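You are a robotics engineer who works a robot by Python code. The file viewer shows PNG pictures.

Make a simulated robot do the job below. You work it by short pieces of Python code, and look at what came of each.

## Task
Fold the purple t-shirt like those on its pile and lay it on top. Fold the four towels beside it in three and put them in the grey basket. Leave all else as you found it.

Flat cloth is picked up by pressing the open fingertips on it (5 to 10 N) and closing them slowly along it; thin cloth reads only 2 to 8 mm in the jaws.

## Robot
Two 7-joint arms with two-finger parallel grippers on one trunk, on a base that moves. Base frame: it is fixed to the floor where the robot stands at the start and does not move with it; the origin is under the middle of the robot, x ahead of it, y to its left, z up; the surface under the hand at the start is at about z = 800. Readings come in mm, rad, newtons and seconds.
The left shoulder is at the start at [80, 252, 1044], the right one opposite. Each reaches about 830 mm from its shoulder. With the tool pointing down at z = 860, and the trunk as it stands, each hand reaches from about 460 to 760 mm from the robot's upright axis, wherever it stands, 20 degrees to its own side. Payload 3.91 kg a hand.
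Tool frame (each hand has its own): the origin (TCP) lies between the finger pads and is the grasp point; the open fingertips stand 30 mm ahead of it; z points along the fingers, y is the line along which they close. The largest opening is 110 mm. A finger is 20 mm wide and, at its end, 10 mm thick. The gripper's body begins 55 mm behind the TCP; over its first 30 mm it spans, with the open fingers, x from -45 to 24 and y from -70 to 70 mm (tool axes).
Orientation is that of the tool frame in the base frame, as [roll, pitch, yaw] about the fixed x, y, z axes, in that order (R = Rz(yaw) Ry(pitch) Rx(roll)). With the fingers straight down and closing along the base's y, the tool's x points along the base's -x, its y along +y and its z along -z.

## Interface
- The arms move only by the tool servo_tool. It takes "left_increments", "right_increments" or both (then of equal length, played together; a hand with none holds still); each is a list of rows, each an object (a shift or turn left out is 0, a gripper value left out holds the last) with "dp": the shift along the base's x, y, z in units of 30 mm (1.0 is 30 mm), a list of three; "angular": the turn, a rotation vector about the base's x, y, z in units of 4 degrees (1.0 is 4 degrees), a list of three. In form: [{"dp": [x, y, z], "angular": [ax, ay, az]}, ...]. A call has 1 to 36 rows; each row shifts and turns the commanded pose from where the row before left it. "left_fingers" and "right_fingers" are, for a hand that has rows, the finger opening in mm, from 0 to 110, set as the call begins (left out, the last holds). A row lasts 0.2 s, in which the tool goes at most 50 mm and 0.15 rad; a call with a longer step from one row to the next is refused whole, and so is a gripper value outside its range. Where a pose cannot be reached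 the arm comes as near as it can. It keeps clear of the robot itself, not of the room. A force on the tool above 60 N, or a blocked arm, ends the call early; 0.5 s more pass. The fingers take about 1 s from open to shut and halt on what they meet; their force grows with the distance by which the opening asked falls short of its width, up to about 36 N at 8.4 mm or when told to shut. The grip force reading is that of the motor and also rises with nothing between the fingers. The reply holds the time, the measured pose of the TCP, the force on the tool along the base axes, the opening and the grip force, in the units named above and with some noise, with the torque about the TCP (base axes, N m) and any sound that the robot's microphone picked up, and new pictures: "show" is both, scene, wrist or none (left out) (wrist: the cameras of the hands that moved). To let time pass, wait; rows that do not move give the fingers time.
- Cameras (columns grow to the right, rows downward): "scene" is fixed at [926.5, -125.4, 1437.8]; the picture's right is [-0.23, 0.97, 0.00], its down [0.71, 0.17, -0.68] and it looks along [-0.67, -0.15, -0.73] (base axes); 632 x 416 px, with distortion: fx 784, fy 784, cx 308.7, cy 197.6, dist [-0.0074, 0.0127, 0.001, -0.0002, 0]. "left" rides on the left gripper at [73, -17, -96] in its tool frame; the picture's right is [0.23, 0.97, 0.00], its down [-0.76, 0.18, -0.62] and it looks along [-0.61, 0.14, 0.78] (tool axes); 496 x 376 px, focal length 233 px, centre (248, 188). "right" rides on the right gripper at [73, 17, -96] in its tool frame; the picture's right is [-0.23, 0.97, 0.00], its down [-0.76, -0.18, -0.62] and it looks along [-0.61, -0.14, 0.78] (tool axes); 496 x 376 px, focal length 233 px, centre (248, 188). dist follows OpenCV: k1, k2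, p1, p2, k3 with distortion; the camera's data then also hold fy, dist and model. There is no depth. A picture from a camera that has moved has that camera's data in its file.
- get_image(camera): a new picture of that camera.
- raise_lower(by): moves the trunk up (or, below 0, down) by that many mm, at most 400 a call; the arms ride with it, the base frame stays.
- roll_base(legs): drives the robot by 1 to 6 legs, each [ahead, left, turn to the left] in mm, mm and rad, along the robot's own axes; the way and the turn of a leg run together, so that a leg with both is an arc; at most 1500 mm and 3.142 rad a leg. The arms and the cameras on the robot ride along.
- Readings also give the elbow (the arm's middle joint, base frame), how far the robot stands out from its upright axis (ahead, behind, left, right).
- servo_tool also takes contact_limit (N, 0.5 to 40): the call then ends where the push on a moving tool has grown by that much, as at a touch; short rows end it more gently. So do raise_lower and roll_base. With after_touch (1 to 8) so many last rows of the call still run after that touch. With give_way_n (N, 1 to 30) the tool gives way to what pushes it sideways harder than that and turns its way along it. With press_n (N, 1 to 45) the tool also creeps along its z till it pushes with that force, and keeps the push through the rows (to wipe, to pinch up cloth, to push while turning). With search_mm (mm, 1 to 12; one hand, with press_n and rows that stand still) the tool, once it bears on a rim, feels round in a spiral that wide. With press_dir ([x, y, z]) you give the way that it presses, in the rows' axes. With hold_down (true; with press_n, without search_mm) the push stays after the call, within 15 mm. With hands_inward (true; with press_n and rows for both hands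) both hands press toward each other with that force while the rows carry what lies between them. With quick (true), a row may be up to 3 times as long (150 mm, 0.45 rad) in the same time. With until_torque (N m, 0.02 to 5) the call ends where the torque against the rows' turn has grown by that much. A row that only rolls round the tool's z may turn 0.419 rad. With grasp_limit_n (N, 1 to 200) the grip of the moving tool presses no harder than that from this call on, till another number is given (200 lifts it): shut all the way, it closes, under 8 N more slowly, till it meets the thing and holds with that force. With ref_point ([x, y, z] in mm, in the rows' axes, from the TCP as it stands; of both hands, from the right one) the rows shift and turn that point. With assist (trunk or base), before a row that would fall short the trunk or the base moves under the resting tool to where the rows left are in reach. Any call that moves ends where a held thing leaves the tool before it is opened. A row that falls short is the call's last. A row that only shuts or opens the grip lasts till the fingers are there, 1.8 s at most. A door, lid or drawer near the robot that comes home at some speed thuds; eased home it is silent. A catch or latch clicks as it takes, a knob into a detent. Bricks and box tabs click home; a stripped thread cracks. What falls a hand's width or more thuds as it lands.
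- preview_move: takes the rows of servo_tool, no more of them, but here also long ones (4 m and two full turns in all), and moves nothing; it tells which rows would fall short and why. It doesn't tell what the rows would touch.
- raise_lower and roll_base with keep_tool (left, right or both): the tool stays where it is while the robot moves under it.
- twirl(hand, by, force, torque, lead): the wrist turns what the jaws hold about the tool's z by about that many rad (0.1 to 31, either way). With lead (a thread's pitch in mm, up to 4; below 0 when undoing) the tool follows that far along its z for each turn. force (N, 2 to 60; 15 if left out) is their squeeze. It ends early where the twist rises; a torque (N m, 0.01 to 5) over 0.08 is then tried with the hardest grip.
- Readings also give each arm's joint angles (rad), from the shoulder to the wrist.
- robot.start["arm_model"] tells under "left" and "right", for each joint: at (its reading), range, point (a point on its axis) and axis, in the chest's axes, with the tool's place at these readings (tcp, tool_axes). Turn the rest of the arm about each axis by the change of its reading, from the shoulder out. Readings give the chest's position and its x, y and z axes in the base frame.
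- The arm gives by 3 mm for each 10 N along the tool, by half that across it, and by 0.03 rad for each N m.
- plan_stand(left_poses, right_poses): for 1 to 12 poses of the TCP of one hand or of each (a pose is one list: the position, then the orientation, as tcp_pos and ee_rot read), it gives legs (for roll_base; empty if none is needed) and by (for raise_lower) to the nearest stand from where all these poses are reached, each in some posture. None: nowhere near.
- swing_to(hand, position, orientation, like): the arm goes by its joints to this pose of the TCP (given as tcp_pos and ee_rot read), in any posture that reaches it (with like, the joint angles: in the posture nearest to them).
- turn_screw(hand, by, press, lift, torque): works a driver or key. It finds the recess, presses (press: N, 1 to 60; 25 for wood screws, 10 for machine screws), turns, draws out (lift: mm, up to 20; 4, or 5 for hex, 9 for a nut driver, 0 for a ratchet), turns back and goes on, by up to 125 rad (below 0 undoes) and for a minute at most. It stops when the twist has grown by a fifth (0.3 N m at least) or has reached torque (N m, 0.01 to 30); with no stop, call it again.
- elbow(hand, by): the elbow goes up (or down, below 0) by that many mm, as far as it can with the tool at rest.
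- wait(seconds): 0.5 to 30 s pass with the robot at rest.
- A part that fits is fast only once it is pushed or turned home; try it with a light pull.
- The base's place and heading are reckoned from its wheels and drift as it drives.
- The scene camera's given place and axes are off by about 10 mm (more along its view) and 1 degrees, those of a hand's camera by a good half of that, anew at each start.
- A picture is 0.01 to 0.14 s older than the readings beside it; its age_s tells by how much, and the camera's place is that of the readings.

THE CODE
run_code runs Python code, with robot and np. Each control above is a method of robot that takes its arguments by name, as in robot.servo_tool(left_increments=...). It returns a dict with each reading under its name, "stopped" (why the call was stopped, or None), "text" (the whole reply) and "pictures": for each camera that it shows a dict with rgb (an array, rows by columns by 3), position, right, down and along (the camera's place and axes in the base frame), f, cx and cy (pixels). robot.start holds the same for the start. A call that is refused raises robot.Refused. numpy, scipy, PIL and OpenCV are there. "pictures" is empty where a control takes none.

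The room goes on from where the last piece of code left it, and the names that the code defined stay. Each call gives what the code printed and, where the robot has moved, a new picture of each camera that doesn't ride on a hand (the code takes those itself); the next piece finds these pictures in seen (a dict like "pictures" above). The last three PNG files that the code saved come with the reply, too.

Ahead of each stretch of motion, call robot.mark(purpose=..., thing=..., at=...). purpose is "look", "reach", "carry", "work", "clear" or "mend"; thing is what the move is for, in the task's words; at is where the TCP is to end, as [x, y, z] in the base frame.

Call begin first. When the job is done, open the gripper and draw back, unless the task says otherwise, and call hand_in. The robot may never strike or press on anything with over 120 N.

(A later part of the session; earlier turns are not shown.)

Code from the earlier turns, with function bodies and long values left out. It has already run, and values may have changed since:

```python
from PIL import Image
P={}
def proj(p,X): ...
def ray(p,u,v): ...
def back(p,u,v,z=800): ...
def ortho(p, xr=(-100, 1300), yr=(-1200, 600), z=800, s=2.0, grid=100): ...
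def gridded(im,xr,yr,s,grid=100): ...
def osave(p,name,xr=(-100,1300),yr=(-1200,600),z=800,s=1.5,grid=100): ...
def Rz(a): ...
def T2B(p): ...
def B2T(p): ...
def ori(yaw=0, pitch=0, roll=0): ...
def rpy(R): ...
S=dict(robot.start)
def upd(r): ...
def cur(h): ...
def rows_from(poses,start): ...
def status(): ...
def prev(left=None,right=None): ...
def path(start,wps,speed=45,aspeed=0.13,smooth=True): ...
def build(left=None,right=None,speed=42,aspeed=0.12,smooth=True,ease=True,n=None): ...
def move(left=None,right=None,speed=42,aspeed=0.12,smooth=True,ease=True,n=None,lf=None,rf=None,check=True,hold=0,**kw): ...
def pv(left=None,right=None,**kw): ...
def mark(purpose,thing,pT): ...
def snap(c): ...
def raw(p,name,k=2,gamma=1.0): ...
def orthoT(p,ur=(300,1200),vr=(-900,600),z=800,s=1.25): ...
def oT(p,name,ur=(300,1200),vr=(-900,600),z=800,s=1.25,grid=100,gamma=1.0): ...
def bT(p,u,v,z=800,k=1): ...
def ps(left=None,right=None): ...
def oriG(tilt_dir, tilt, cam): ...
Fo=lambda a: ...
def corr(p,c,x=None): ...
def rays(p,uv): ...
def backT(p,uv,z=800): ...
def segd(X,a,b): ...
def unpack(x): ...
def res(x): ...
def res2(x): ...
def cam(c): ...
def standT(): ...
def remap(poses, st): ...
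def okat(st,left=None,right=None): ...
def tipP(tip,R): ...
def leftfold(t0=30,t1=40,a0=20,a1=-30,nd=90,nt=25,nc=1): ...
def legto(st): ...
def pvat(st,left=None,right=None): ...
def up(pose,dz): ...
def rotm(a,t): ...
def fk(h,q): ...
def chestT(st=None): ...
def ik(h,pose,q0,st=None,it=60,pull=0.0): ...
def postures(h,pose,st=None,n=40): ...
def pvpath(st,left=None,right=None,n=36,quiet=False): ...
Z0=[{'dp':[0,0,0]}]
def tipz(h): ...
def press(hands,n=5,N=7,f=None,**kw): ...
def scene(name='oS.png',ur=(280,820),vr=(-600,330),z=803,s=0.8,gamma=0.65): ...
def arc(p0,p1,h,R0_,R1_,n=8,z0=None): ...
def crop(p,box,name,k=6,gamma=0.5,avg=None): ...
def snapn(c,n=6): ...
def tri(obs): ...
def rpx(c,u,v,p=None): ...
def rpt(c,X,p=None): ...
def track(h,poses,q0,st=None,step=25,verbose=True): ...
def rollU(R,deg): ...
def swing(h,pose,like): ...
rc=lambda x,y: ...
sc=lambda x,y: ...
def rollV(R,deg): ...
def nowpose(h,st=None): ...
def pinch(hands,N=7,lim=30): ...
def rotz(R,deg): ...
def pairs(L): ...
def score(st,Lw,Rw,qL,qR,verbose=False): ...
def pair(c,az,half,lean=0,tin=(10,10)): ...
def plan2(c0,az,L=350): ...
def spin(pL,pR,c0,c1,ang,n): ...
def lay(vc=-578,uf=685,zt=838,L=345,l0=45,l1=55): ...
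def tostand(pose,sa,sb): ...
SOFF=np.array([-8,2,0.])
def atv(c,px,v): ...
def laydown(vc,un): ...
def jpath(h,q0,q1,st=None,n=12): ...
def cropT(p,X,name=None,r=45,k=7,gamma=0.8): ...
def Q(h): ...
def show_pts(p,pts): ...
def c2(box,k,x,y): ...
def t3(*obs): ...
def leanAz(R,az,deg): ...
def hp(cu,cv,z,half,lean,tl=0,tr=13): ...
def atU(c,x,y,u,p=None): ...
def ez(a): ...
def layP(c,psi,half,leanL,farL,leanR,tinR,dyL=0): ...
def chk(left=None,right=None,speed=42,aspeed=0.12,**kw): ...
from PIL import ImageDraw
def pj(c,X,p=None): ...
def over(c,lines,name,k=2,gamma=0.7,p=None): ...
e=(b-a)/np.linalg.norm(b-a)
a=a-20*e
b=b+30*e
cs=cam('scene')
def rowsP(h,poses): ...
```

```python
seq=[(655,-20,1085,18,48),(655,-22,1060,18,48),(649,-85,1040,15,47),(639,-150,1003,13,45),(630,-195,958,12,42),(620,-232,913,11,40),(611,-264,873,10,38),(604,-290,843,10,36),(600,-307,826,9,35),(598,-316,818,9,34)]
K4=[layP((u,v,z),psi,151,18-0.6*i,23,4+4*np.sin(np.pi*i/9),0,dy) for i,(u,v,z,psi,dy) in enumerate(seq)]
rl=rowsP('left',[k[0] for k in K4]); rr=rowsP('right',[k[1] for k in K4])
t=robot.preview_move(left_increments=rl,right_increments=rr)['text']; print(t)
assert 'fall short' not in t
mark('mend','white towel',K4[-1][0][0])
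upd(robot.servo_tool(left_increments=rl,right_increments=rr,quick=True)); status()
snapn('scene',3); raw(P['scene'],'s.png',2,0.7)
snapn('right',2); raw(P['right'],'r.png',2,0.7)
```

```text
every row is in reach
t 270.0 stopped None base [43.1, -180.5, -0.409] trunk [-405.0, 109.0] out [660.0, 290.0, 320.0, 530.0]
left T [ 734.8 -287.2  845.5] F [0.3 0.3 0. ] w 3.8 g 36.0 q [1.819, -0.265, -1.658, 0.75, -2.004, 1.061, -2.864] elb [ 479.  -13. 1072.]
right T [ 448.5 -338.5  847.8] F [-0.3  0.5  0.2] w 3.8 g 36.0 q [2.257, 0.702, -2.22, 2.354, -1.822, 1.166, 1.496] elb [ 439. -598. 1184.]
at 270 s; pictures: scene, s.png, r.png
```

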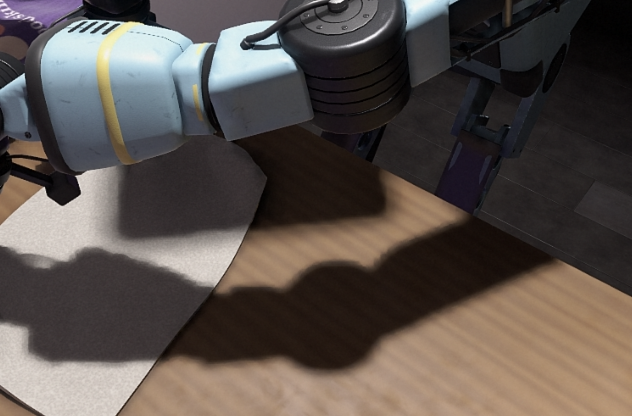

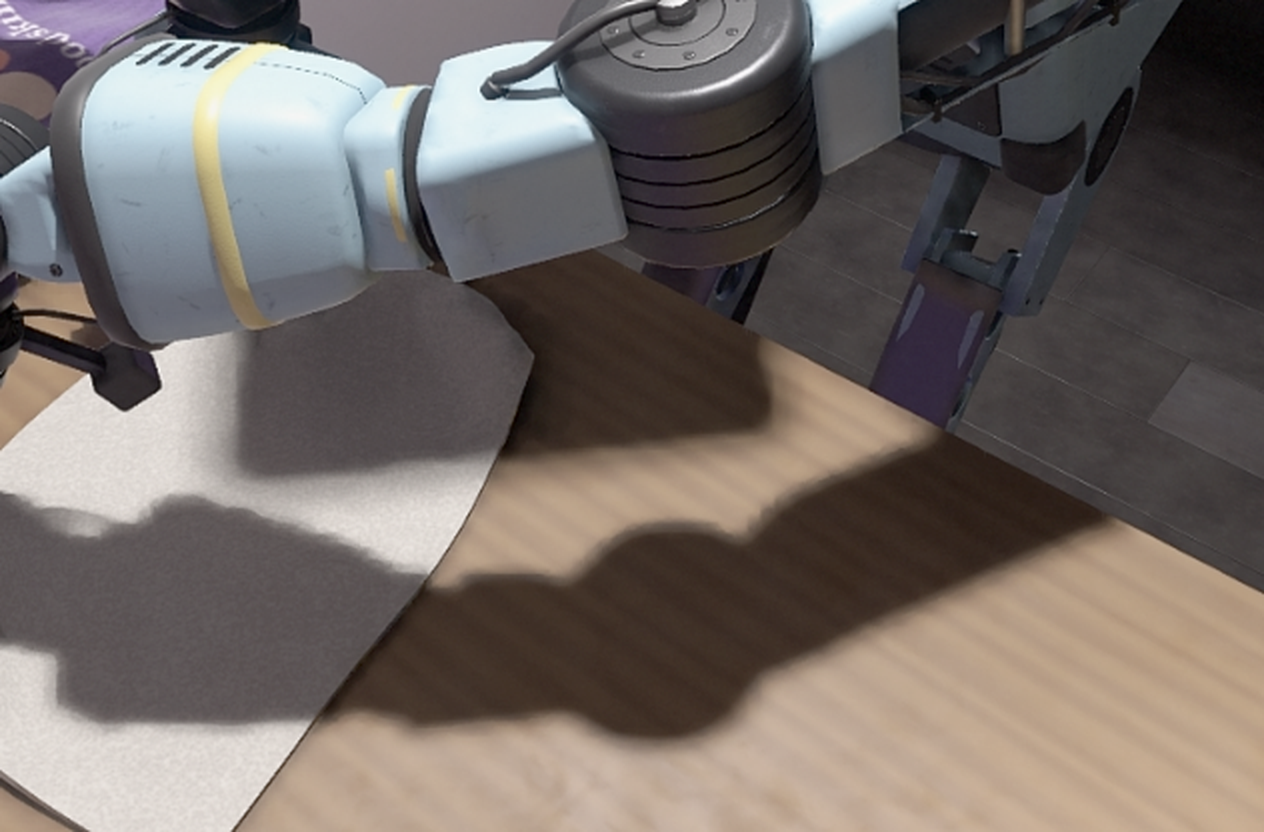

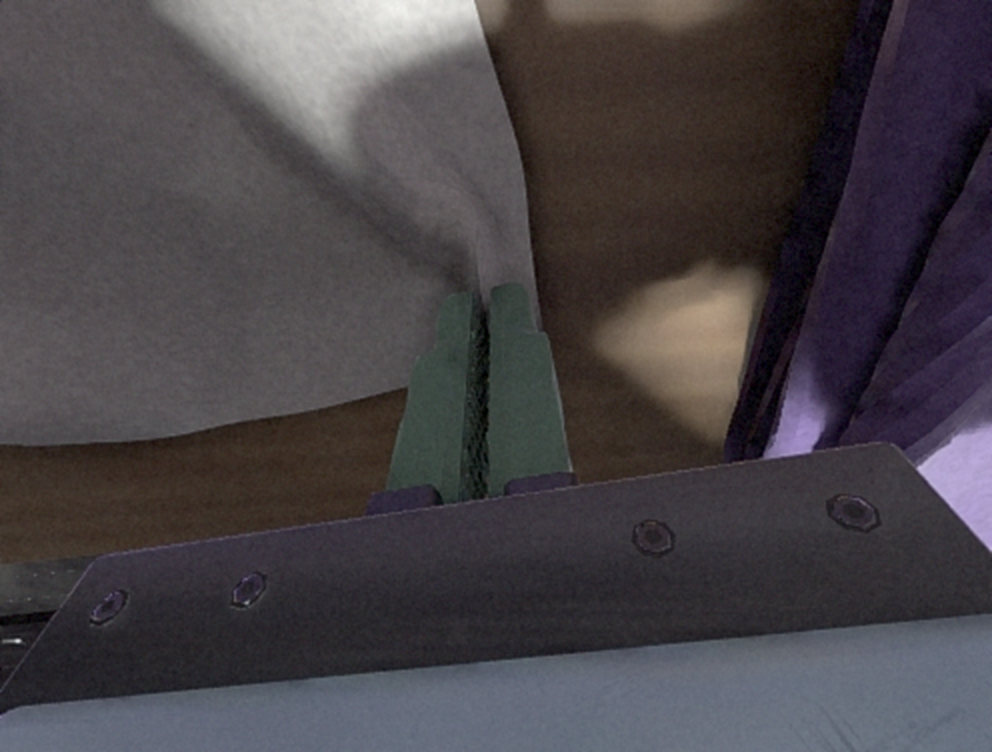

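```python
oT(cam('scene'),'o.png',ur=(330,830),vr=(-420,60),z=806,s=0.5,grid=50,gamma=0.6)
mark('clear','white towel',(600,-60,960))
pL=nowpose('left'); pR=nowpose('right')
upd(robot.servo_tool(left_increments=Z0*2,right_increments=Z0*2,left_fingers=40,right_fingers=40))
hL,hR=pair((530,-200,945),97,125,0,(10,10))
wl=[(pL[0]+[-15,15,45],pL[1]),tipP((640,-130,930),leanAz(ori(20),-30,15)),hL]; wr=[(pR[0]+[0,0,45],pR[1]),tipP((480,-335,915),ori(-130)),hR]
print(chk(wl,wr,44,0.14))
track('left',[nowpose('left')]+wl,Q('left')); track('right',[nowpose('right')]+wr,Q('right'));
```

```text
every row is in reach
  [ 1.82 -0.26 -1.66  0.76 -2.    1.06 -2.86] err 0 elb [ 479.  -12. 1072.] wr [ 658. -258. 1017.]
  [ 1.9  -0.14 -1.64  1.01 -2.    1.16 -2.75] err 0 elb [ 495.   26. 1098.] wr [ 643. -242. 1062.]
  [ 1.9   0.35 -1.4   1.71 -1.87  1.53 -1.45] err 0 elb [ 494.  189. 1104.] wr [ 591. -102. 1143.]
  [ 1.77  0.56 -1.22  2.12 -1.66  1.69  0.06] err 0 elb [ 464.  255. 1075.] wr [ 510.  -38. 1162.]
  [ 2.26  0.7  -2.22  2.35 -1.82  1.17  1.5 ] err 0 elb [ 440. -597. 1184.] wr [ 446. -325. 1038.]
  [ 2.37  0.73 -2.16  2.4  -1.68  1.21  1.45] err 0 elb [ 427. -605. 1212.] wr [ 446. -326. 1082.]
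  [ 2.46  0.79 -2.08  2.31 -1.47  1.23  0.55] err 0 elb [ 408. -618. 1234.] wr [ 480. -335. 1135.]
  [ 2.4   0.83 -1.95  2.07 -1.31  1.22 -0.55] err 0 elb [ 404. -628. 1219.] wr [ 550. -362. 1162.]
at 271 s; pictures: scene, o.png
```

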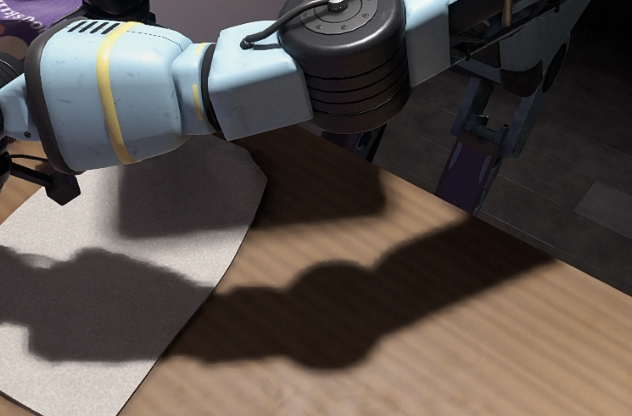

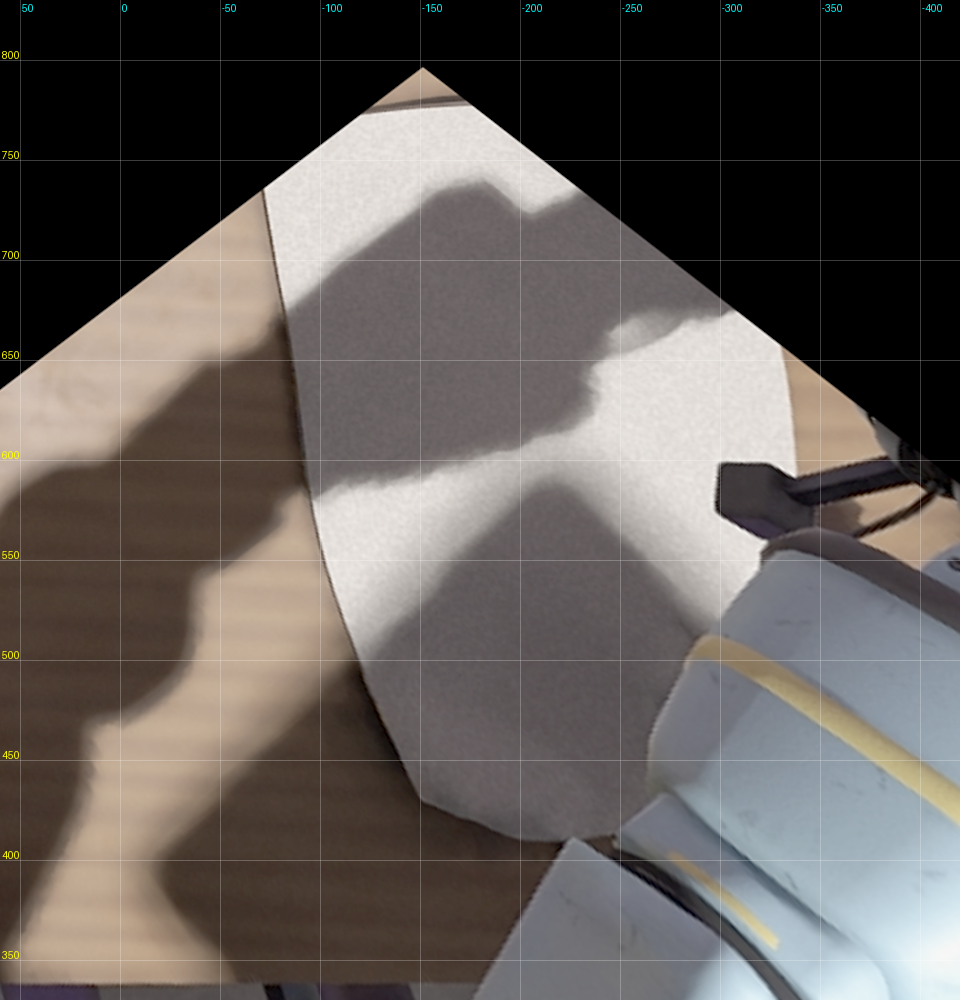

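```python
mark('reach','white towel',hL[0])
move(wl,wr,speed=44,aspeed=0.14)
status()
snapn('scene',4); snapn('left',4); snapn('right',4)
oT(cam('scene'),'o.png',ur=(330,830),vr=(-420,60),z=806,s=0.5,grid=50,gamma=0.6)
raw(P['left'],'l.png',2.2,0.7); raw(P['right'],'r.png',2.2,0.7)
```

```text
t 275.5 stopped None base [43.1, -180.5, -0.409] trunk [-405.0, 109.0] out [500.0, 290.0, 480.0, 550.0]
left T [514.9 -70.3 974.1] F [0.3 0.3 0.1] w 39.8 g 0.0 q [1.758, 0.555, -1.21, 2.115, -1.669, 1.695, 0.056] elb [ 463.  255. 1073.]
right T [ 546.  -329.7  973.7] F [-0.5  0.6  0.3] w 39.8 g 0.0 q [2.384, 0.833, -1.941, 2.065, -1.318, 1.225, -0.545] elb [ 405. -628. 1217.]
at 276 s; pictures: scene, o.png, l.png, r.png
```

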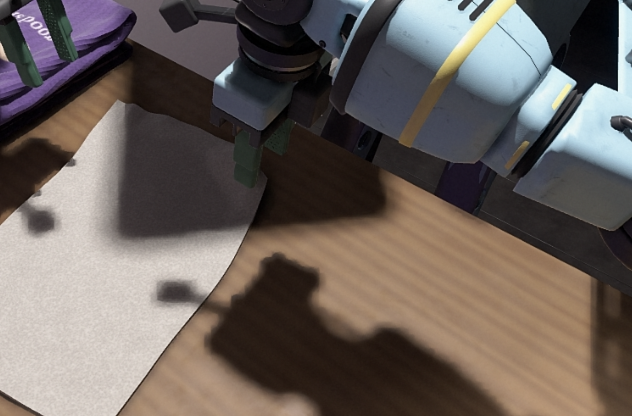

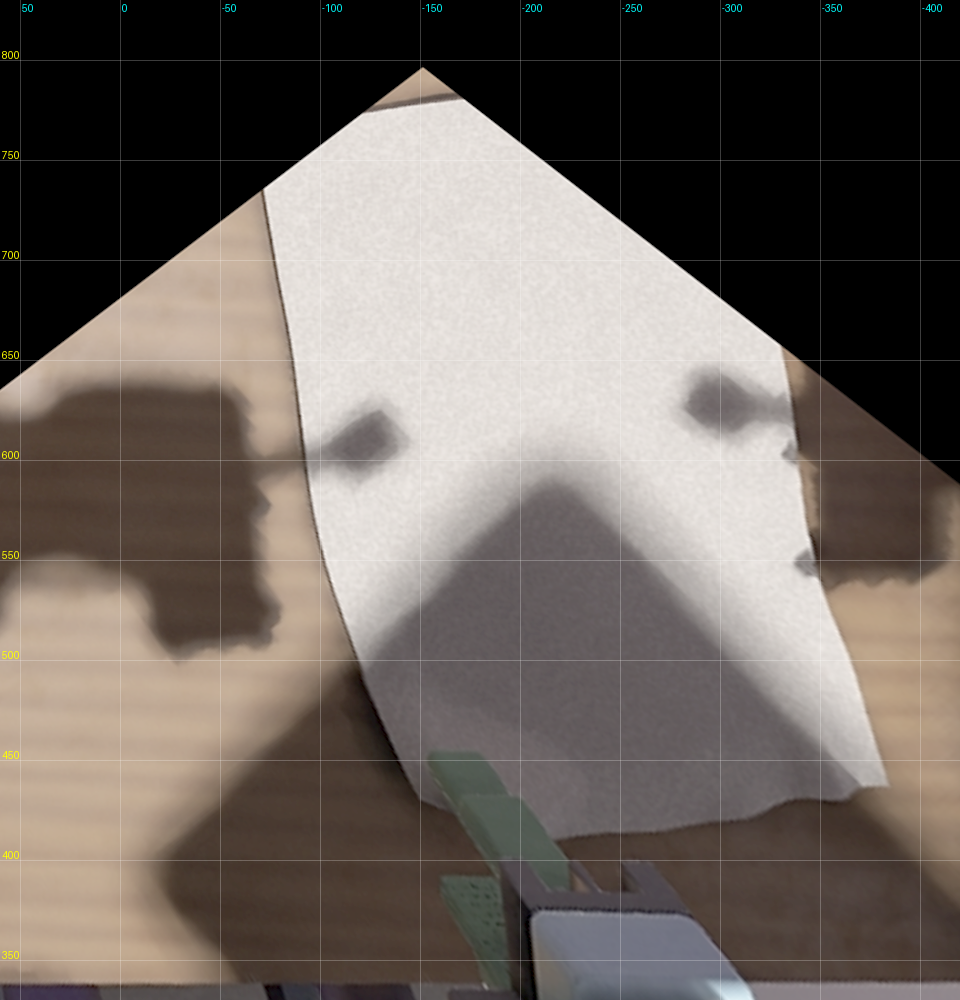

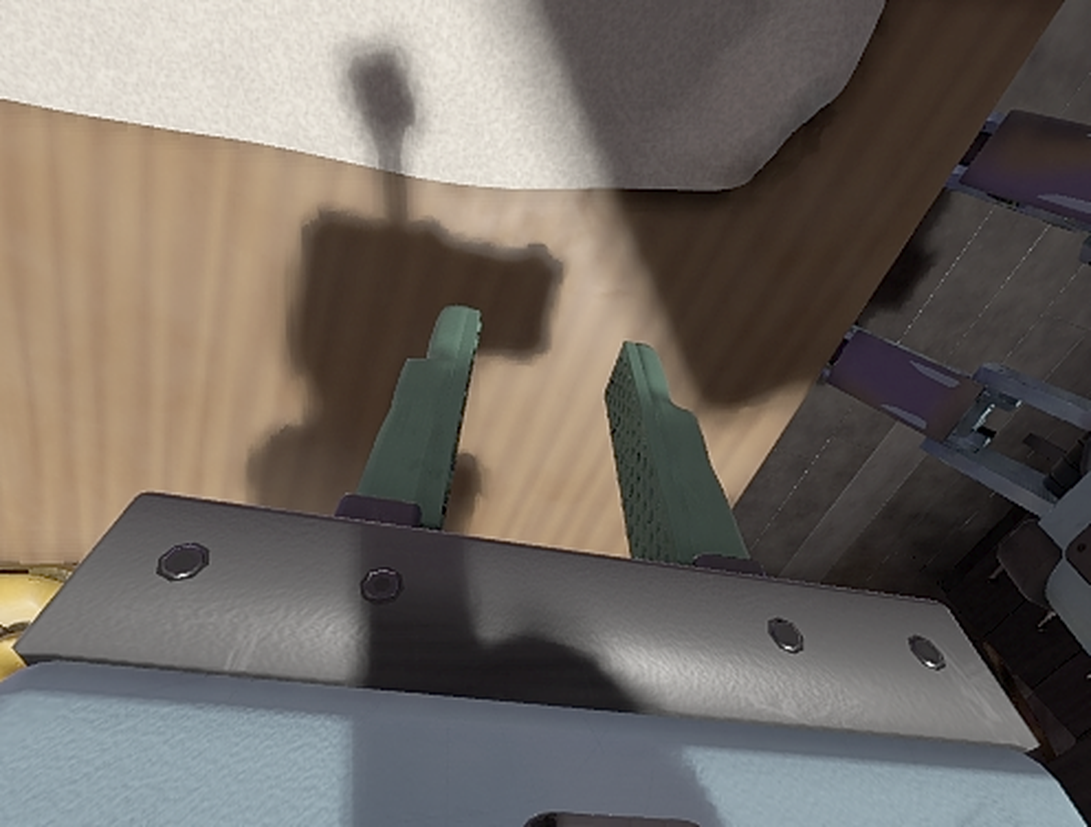

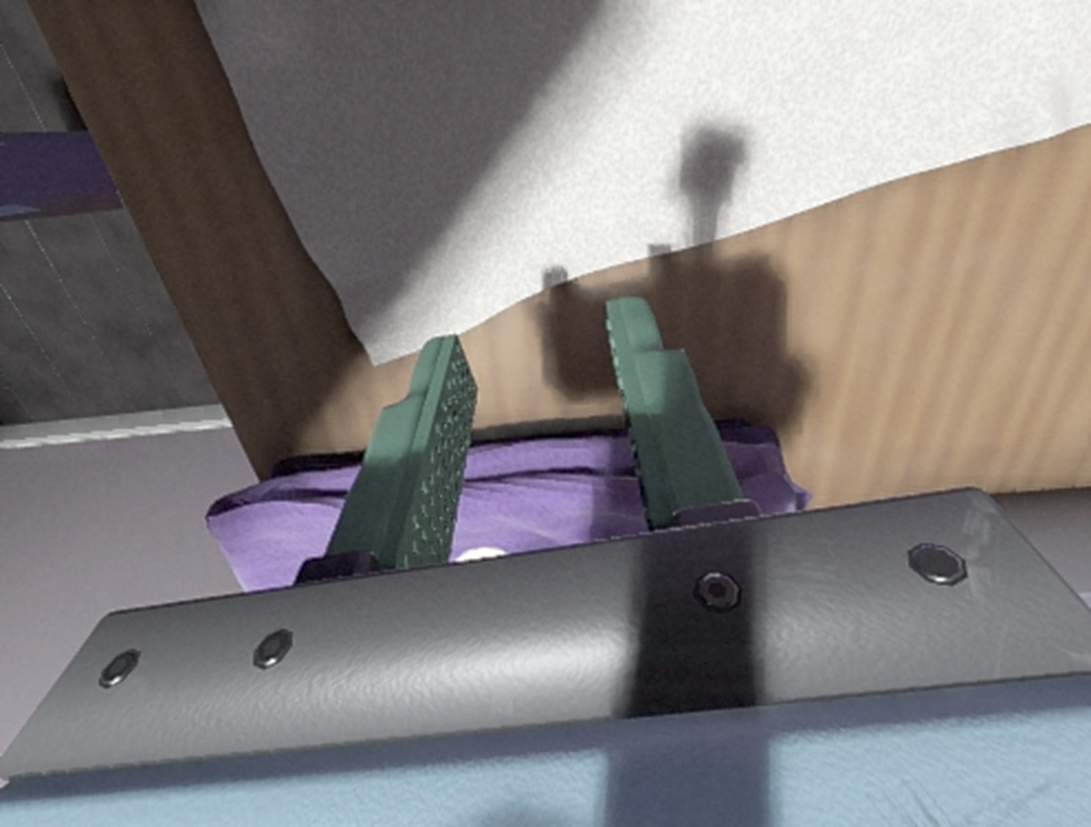

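```python
crop(P['left'],(230,0,430,120),'a.png',k=6,gamma=0.55)
def mosaic(cs,name,ur,vr,z=806,s=0.6,gamma=0.7,grid=50):
    A=[orthoT(c,ur,vr,z,s) for c in cs]
    a=np.concatenate([np.array(gridded((255*(x/255.)**gamma).astype('uint8'),ur,vr,s,grid).convert('RGB')) for x in A],1)
    Image.fromarray(a).save(name)
mosaic([cam('left'),cam('right')],'o.png',(330,860),(-420,-20),s=0.55)
```

```text
at 276 s; pictures: a.png, o.png
```

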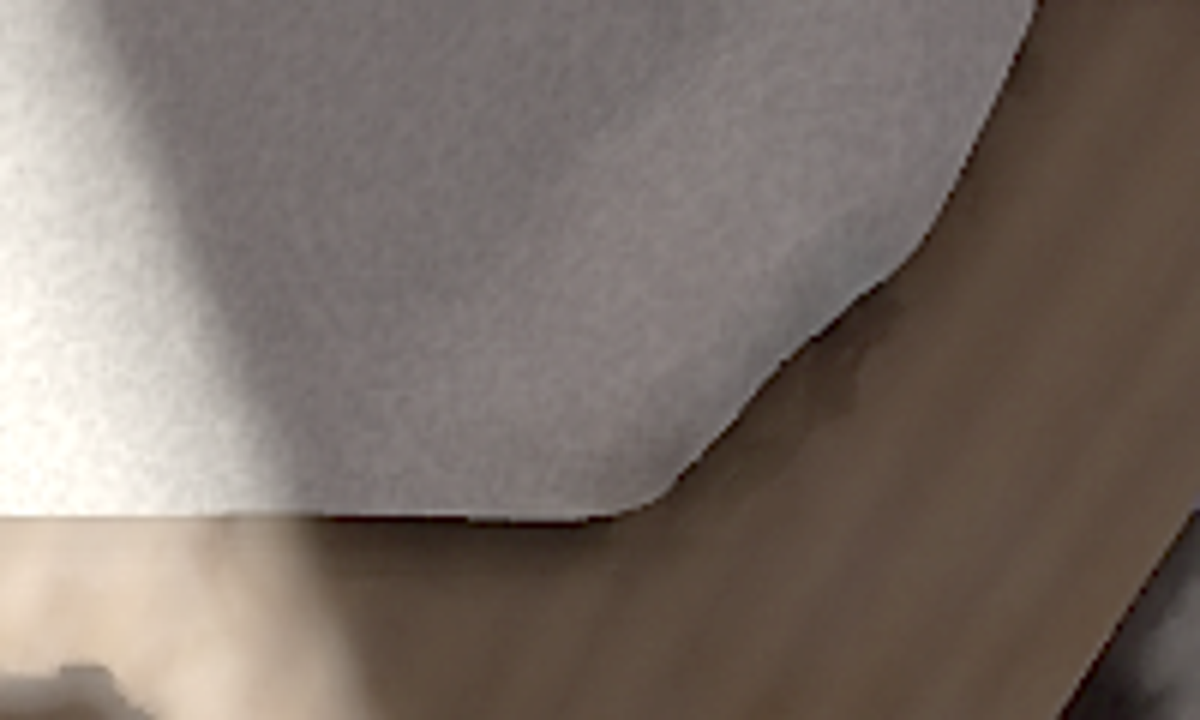

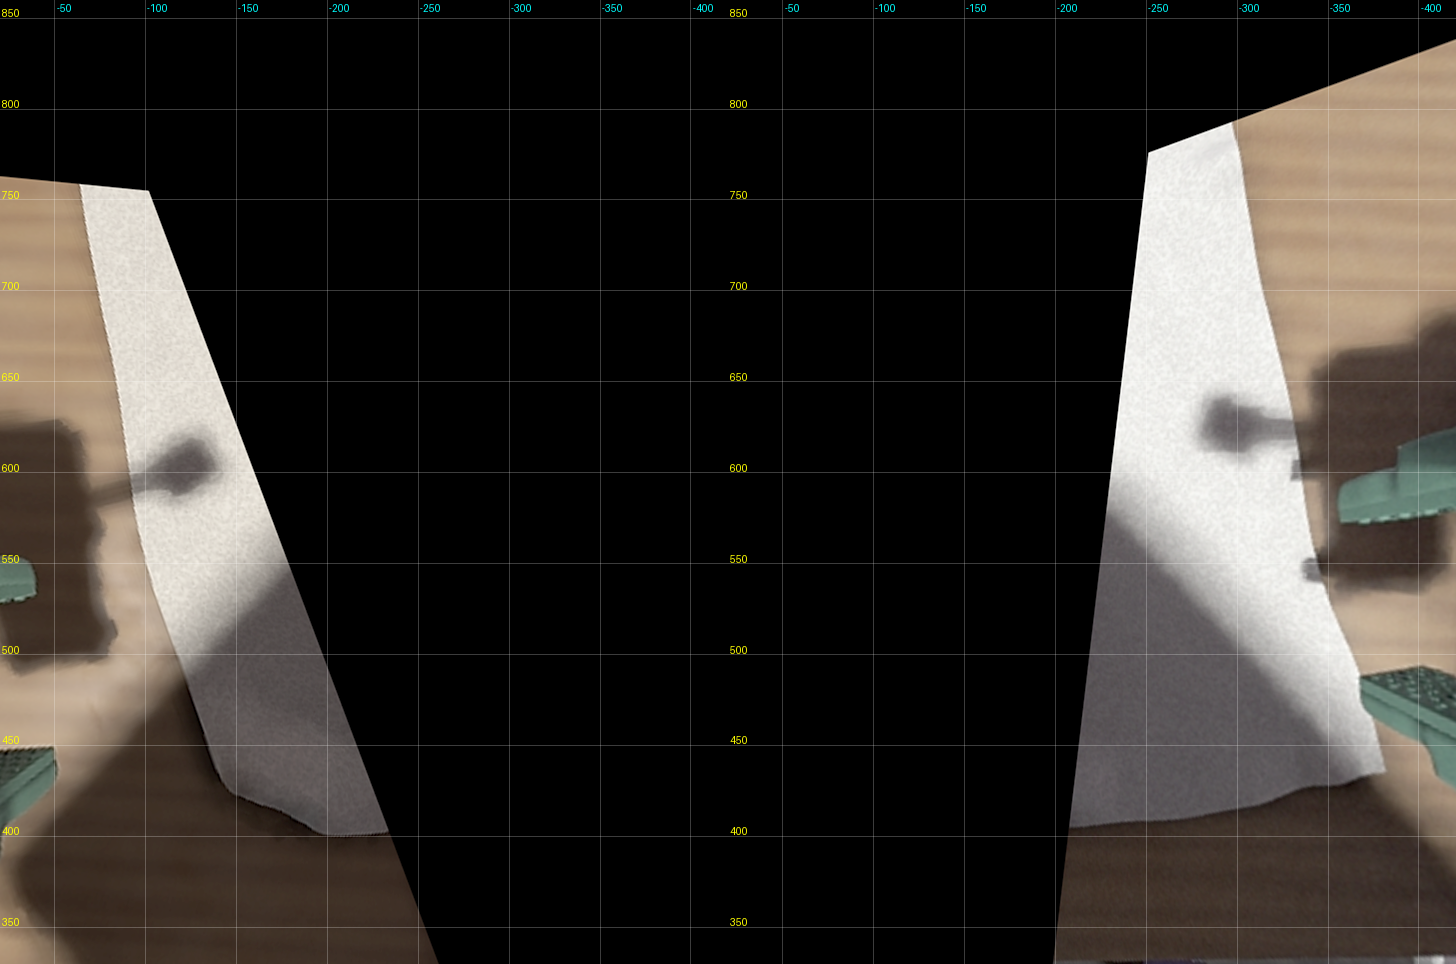

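```python
def handP(h,xy,z,az,tin,lean=0):
    # az: direction across the edge (closing axis); lean>0: fingers lean toward az
    R=rotz(rollV(oriG(-90 if h=='left' else 90,tin,1),lean),az); return tipP(np.r_[xy[:2],z],R)
def foldpath(h,p0,az,mv,trav,hgt,tin,lean_end,z0=806,z1=822,n=6,sgn=1):
    out=[]
    for k in range(1,n+1):
        t=np.pi*k/n; s=(1-np.cos(t))/2
        out.append(handP(h,np.asarray(p0[:2])+ez(mv)[:2]*trav*s,z0+(z1-z0)*k/n+hgt*np.sin(t)**0.8*(k<n),az,tin,lean_end*k/n))
    return out
gL=np.array([433,-190.]); gR=np.array([457.5,-353.])
for h,g,tin in(('left',gL,12),('right',gR,15)):
    w=[handP(h,g,850,10,tin),handP(h,g,812,10,tin)]+foldpath(h,g,10,13,152,60,tin,-20)
    track(h,[nowpose(h)]+w,Q(h)); globals()['w_'+h]=w
pvpath(None,w_left,w_right);
```

```text
[ 1.76  0.56 -1.21  2.11 -1.67  1.69  0.05] err 0 elb [ 462.  255. 1073.] wr [ 512.  -37. 1161.]
  [ 1.59  0.24 -1.45  2.13 -2.02  1.61  0.42] err 0 elb [ 474.  154. 1006.] wr [ 425. -145. 1065.]
  [ 1.54  0.26 -1.51  2.1  -2.1   1.55  0.38] err 0 elb [464. 159. 988.] wr [ 425. -145. 1027.]
  [ 1.58  0.27 -1.43  2.08 -1.96  1.57  0.35] err 0 elb [ 471.  162. 1003.] wr [ 447. -140. 1058.]
  [ 1.62  0.29 -1.36  2.   -1.84  1.57  0.25] err 0 elb [ 475.  170. 1017.] wr [ 487. -132. 1079.]
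  [ 1.64  0.31 -1.31  1.86 -1.74  1.57  0.11] err 0 elb [ 478.  176. 1026.] wr [ 536. -121. 1086.]
  [ 1.65  0.3  -1.29  1.7  -1.67  1.57 -0.04] err 0 elb [ 479.  175. 1029.] wr [ 585. -111. 1080.]
  [ 1.64  0.28 -1.28  1.53 -1.63  1.57 -0.17] err 0 elb [ 479.  168. 1026.] wr [ 624. -102. 1060.]
  [ 1.6   0.26 -1.29  1.41 -1.61  1.55 -0.27] err 0 elb [ 475.  159. 1013.] wr [ 646.  -98. 1024.]
  [ 2.38  0.83 -1.94  2.06 -1.32  1.23 -0.55] err 0 elb [ 405. -628. 1217.] wr [ 550. -361. 1161.]
  [ 2.23  1.06 -2.09  2.34 -1.61  1.02 -0.52] err 0 elb [ 356. -679. 1164.] wr [ 467. -409. 1062.]
  [ 2.14  1.03 -2.14  2.3  -1.71  0.95 -0.51] err 0 elb [ 365. -673. 1148.] wr [ 467. -409. 1024.]
  [ 2.21  1.01 -2.1   2.26 -1.53  1.03 -0.57] err 0 elb [ 371. -668. 1164.] wr [ 490. -405. 1055.]
  [ 2.24  0.93 -2.05  2.13 -1.36  1.1  -0.66] err 0 elb [ 389. -653. 1176.] wr [ 529. -396. 1076.]
  [ 2.23  0.83 -2.01  1.95 -1.22  1.17 -0.76] err 0 elb [ 413. -629. 1179.] wr [ 578. -386. 1083.]
  [ 2.19  0.72 -1.99  1.73 -1.13  1.23 -0.86] err 0 elb [ 438. -600. 1173.] wr [ 627. -375. 1077.]
  [ 2.13  0.62 -1.98  1.54 -1.07  1.29 -0.95] err 0 elb [ 459. -572. 1159.] wr [ 666. -367. 1057.]
  [ 2.05  0.54 -1.99  1.39 -1.04  1.32 -1.02] err 0 elb [ 471. -550. 1137.] wr [ 687. -362. 1022.]
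left wp rows [13 16 19 22 26 30 33 36]
right wp rows [11 15 18 22 26 30 33 36]
every row is in reach
at 276 s; pictures: scene
```

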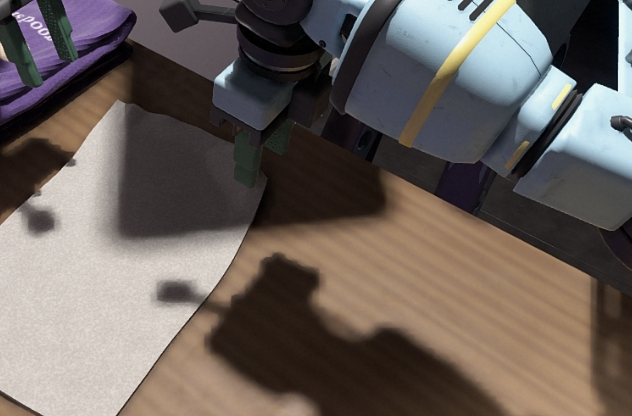

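```python
def minelb(h,w,st=None):
    o=track(h,[nowpose(h,st)]+w,Q(h),st,verbose=False); E=np.array([x[2][3] for x in o]); return E[:,1].min().round(0),E[:,1].max().round(0),round(max(x[1] for x in o)*300,1)
for tr in (15,8,3,0):
    w=[handP('right',gR,850,10,tr),handP('right',gR,812,10,tr)]+foldpath('right',gR,10,13,152,60,tr,-20)
    print(tr,[minelb('right',w,st) for st in (None,(111,-100,0),(111,-148,10),(80,-148,0),(111,-120,8))])
```

```text
15 [(np.float64(-679.0), np.float64(-550.0), np.float64(0.0)), (np.float64(-656.0), np.float64(-528.0), np.float64(0.0)), (np.float64(-686.0), np.float64(-567.0), np.float64(0.1)), (np.float64(-669.0), np.float64(-527.0), np.float64(0.0)), (np.float64(-672.0), np.float64(-552.0), np.float64(0.1))]
8 [(np.float64(-660.0), np.float64(-534.0), np.float64(0.0)), (np.float64(-644.0), np.float64(-514.0), np.float64(0.0)), (np.float64(-669.0), np.float64(-551.0), np.float64(0.1)), (np.float64(-652.0), np.float64(-511.0), np.float64(0.0)), (np.float64(-659.0), np.float64(-538.0), np.float64(0.1))]
3 [(np.float64(-644.0), np.float64(-521.0), np.float64(0.0)), (np.float64(-633.0), np.float64(-503.0), np.float64(0.0)), (np.float64(-653.0), np.float64(-538.0), np.float64(0.1)), (np.float64(-637.0), np.float64(-499.0), np.float64(0.0)), (np.float64(-647.0), np.float64(-526.0), np.float64(0.1))]
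0 [(np.float64(-635.0), np.float64(-513.0), np.float64(0.0)), (np.float64(-625.0), np.float64(-496.0), np.float64(0.0)), (np.float64(-642.0), np.float64(-530.0), np.float64(0.1)), (np.float64(-630.0), np.float64(-492.0), np.float64(0.0)), (np.float64(-638.0), np.float64(-518.0), np.float64(0.1))]
at 276 s; pictures: none, as the robot has not moved
```

```python
gL=np.array([433.5,-195.]); gR=np.array([457.5,-355.]); TL,TR=22,3
wl=[handP('left',gL+[10,20],860,10,TL),handP('left',gL,832,10,TL),handP('left',gL,819,10,TL)]
wr=[handP('right',gR+[15,3],860,10,TR),handP('right',gR,828,10,TR),handP('right',gR,812,10,TR)]
print(chk(wl,wr,36))
mark('reach','white towel',wl[-1][0])
move(wl,wr,speed=36,lf=38,rf=38); status()
snapn('left',4); snapn('right',4)
raw(P['left'],'l.png',2,0.6); raw(P['right'],'r.png',2,0.6)
```

```text
every row is in reach
t 277.3 stopped None base [43.1, -180.5, -0.409] trunk [-405.0, 109.0] out [410.0, 290.0, 400.0, 570.0]
left T [ 431.5 -184.2  847.4] F [0.4 0.2 0.3] w 36.8 g 0.1 q [1.475, 0.346, -1.473, 2.18, -2.194, 1.426, 0.358] elb [449. 188. 974.]
right T [ 457.1 -355.6  842.2] F [-0.4  0.5  0.5] w 36.8 g 0.0 q [2.187, 0.878, -2.166, 2.327, -1.817, 1.105, -0.276] elb [ 403. -641. 1161.]
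at 277 s; pictures: scene, l.png, r.png
```

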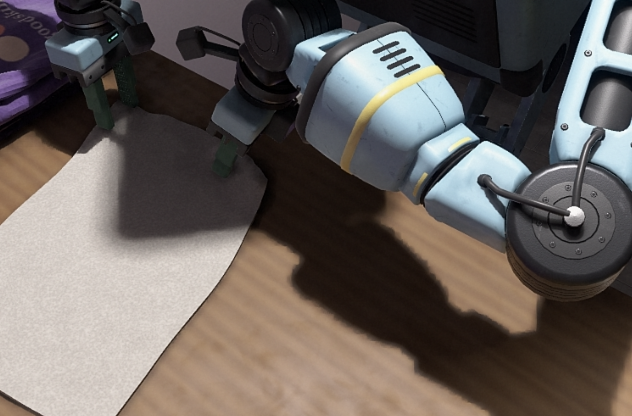

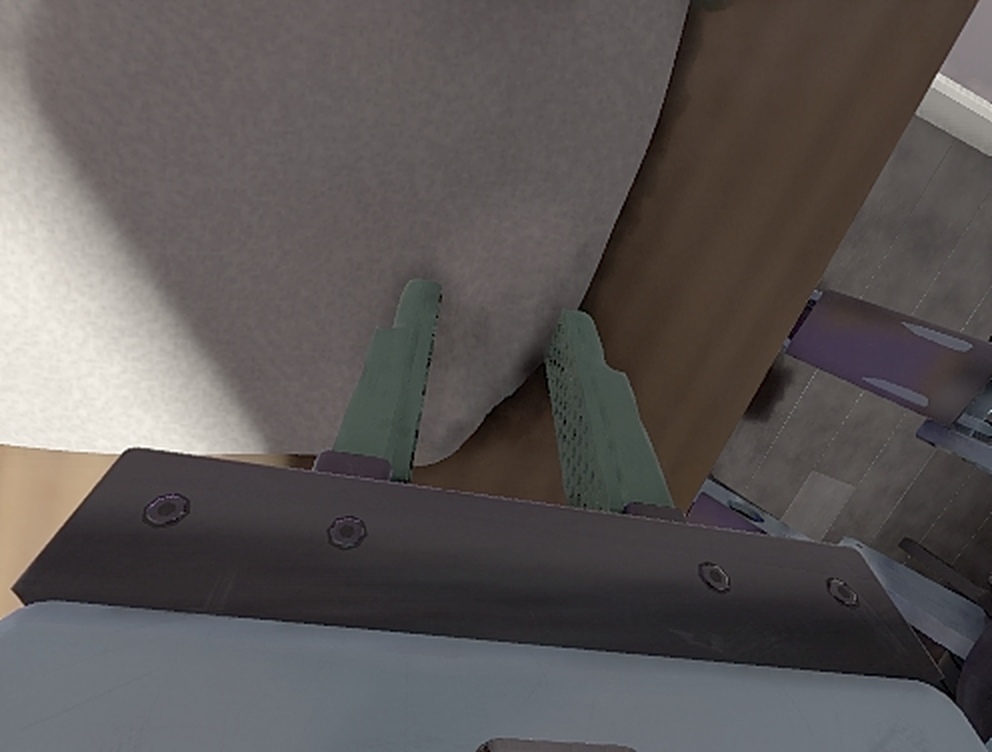

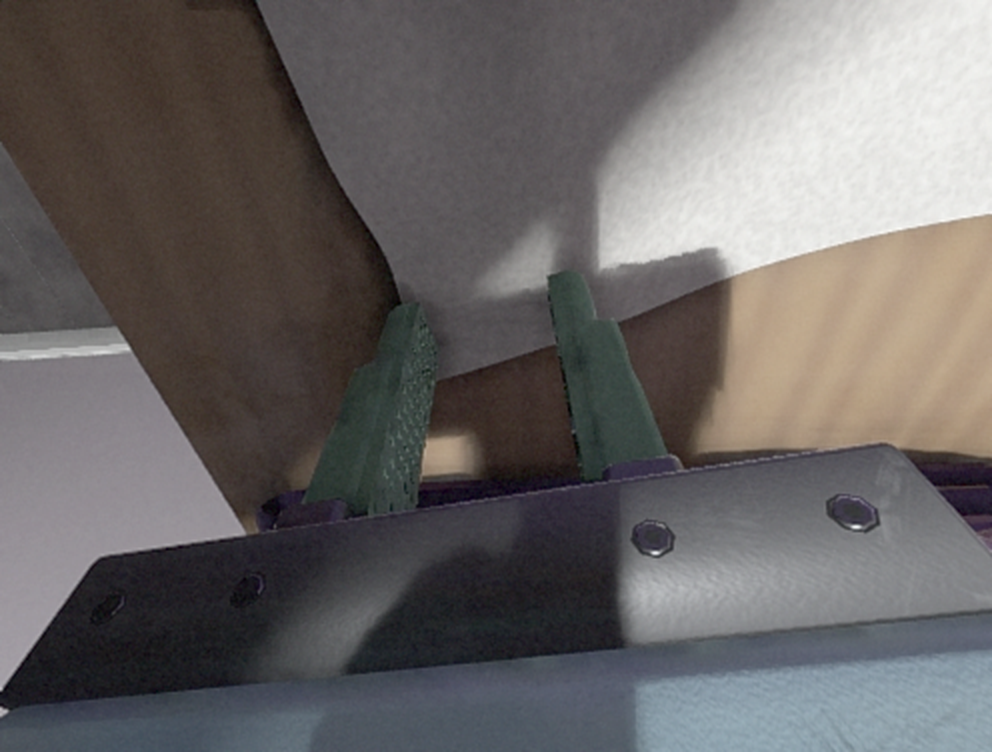

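```python
gL=np.array([440,-198.]); gR=np.array([458.5,-354.])
move([handP('left',gL,811,10,TL)],[handP('right',gR,806.5,10,TR)],n=1,check=False)
pinch(['left','right'],N=8,lim=30)
snapn('left',3); snapn('right',3); snapn('scene',3)
raw(P['left'],'l.png',2,0.6); raw(P['right'],'r.png',2,0.6)
oT(cam('scene'),'o.png',ur=(330,830),vr=(-420,60),z=806,s=0.5,grid=50,gamma=0.6)
```

```text
press None [('left', array([ 439.7, -198.1,  810. ]), array([0.5, 1. , 7.3]), 36.8, 0.1), ('right', array([ 459.2, -354.3,  804.5]), array([-0.5, -0.8,  8.1]), 36.8, 0.1)]
press None [('left', array([ 440. , -198.6,  809.7]), array([-0.1,  1.4,  9.7]), 4.2, 35.2), ('right', array([ 459.5, -353.8,  804.7]), array([0.9, 0.4, 7.9]), 3.1, 35.6)]
at 282 s; pictures: scene, l.png, r.png, o.png
```

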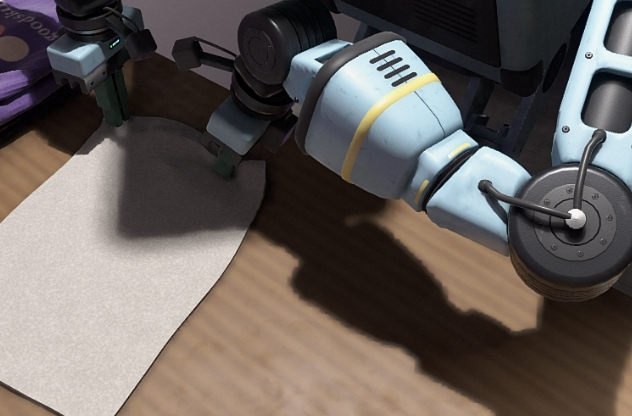

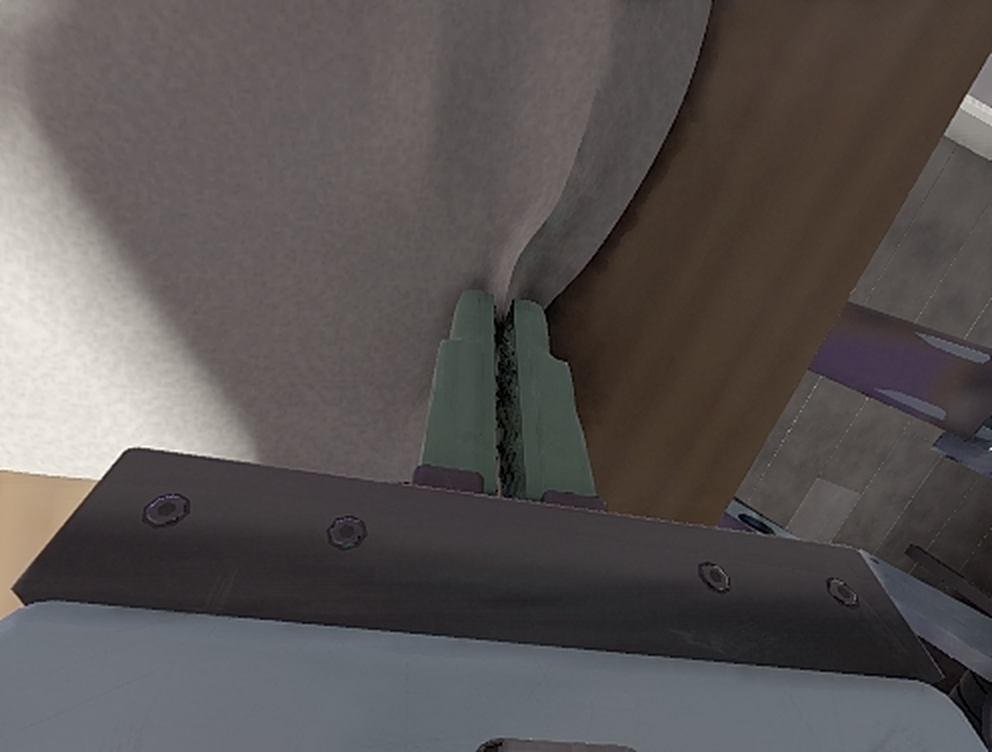

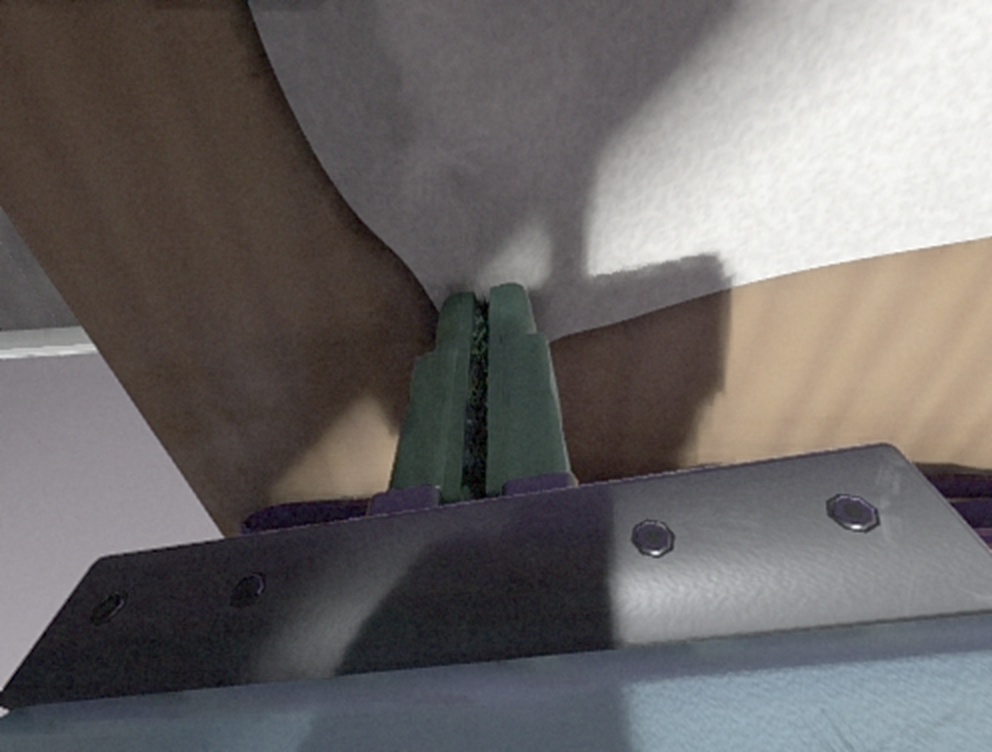

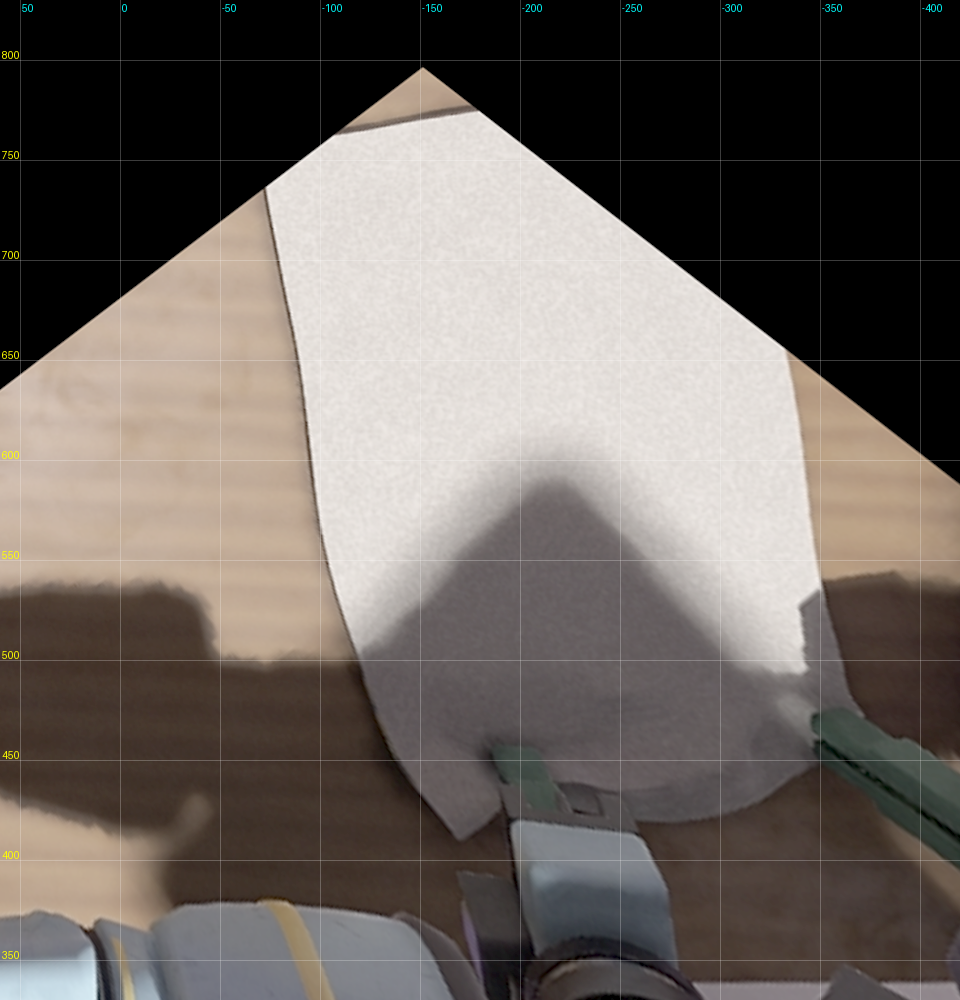

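```python
wl=foldpath('left',gL,10,13,148,62,TL,-18,z0=809,z1=826); wr=foldpath('right',gR,10,13,156,62,TR,-18,z0=805,z1=822)
mark('work','white towel',wl[-1][0])
move(wl,wr,speed=28); status()
snapn('left',3); snapn('right',3); snapn('scene',3)
raw(P['left'],'l.png',2,0.7); raw(P['right'],'r.png',2,0.7)
oT(cam('scene'),'o.png',ur=(330,830),vr=(-420,60),z=812,s=0.5,grid=50,gamma=0.6)
```

```text
t 284.0 stopped None base [43.1, -180.5, -0.409] trunk [-405.0, 109.0] out [630.0, 290.0, 410.0, 460.0]
left T [ 590.2 -153.1  850.3] F [-0.3 -0.5  3.6] w 4.1 g 35.0 q [1.536, 0.33, -1.243, 1.508, -1.641, 1.407, -0.272] elb [463. 184. 997.]
right T [ 619.3 -319.9  848.3] F [-0.4  0.5  0.8] w 2.8 g 36.3 q [2.077, 0.468, -2.004, 1.412, -1.197, 1.379, -0.899] elb [ 482. -526. 1144.]
at 284 s; pictures: scene, l.png, r.png, o.png
```

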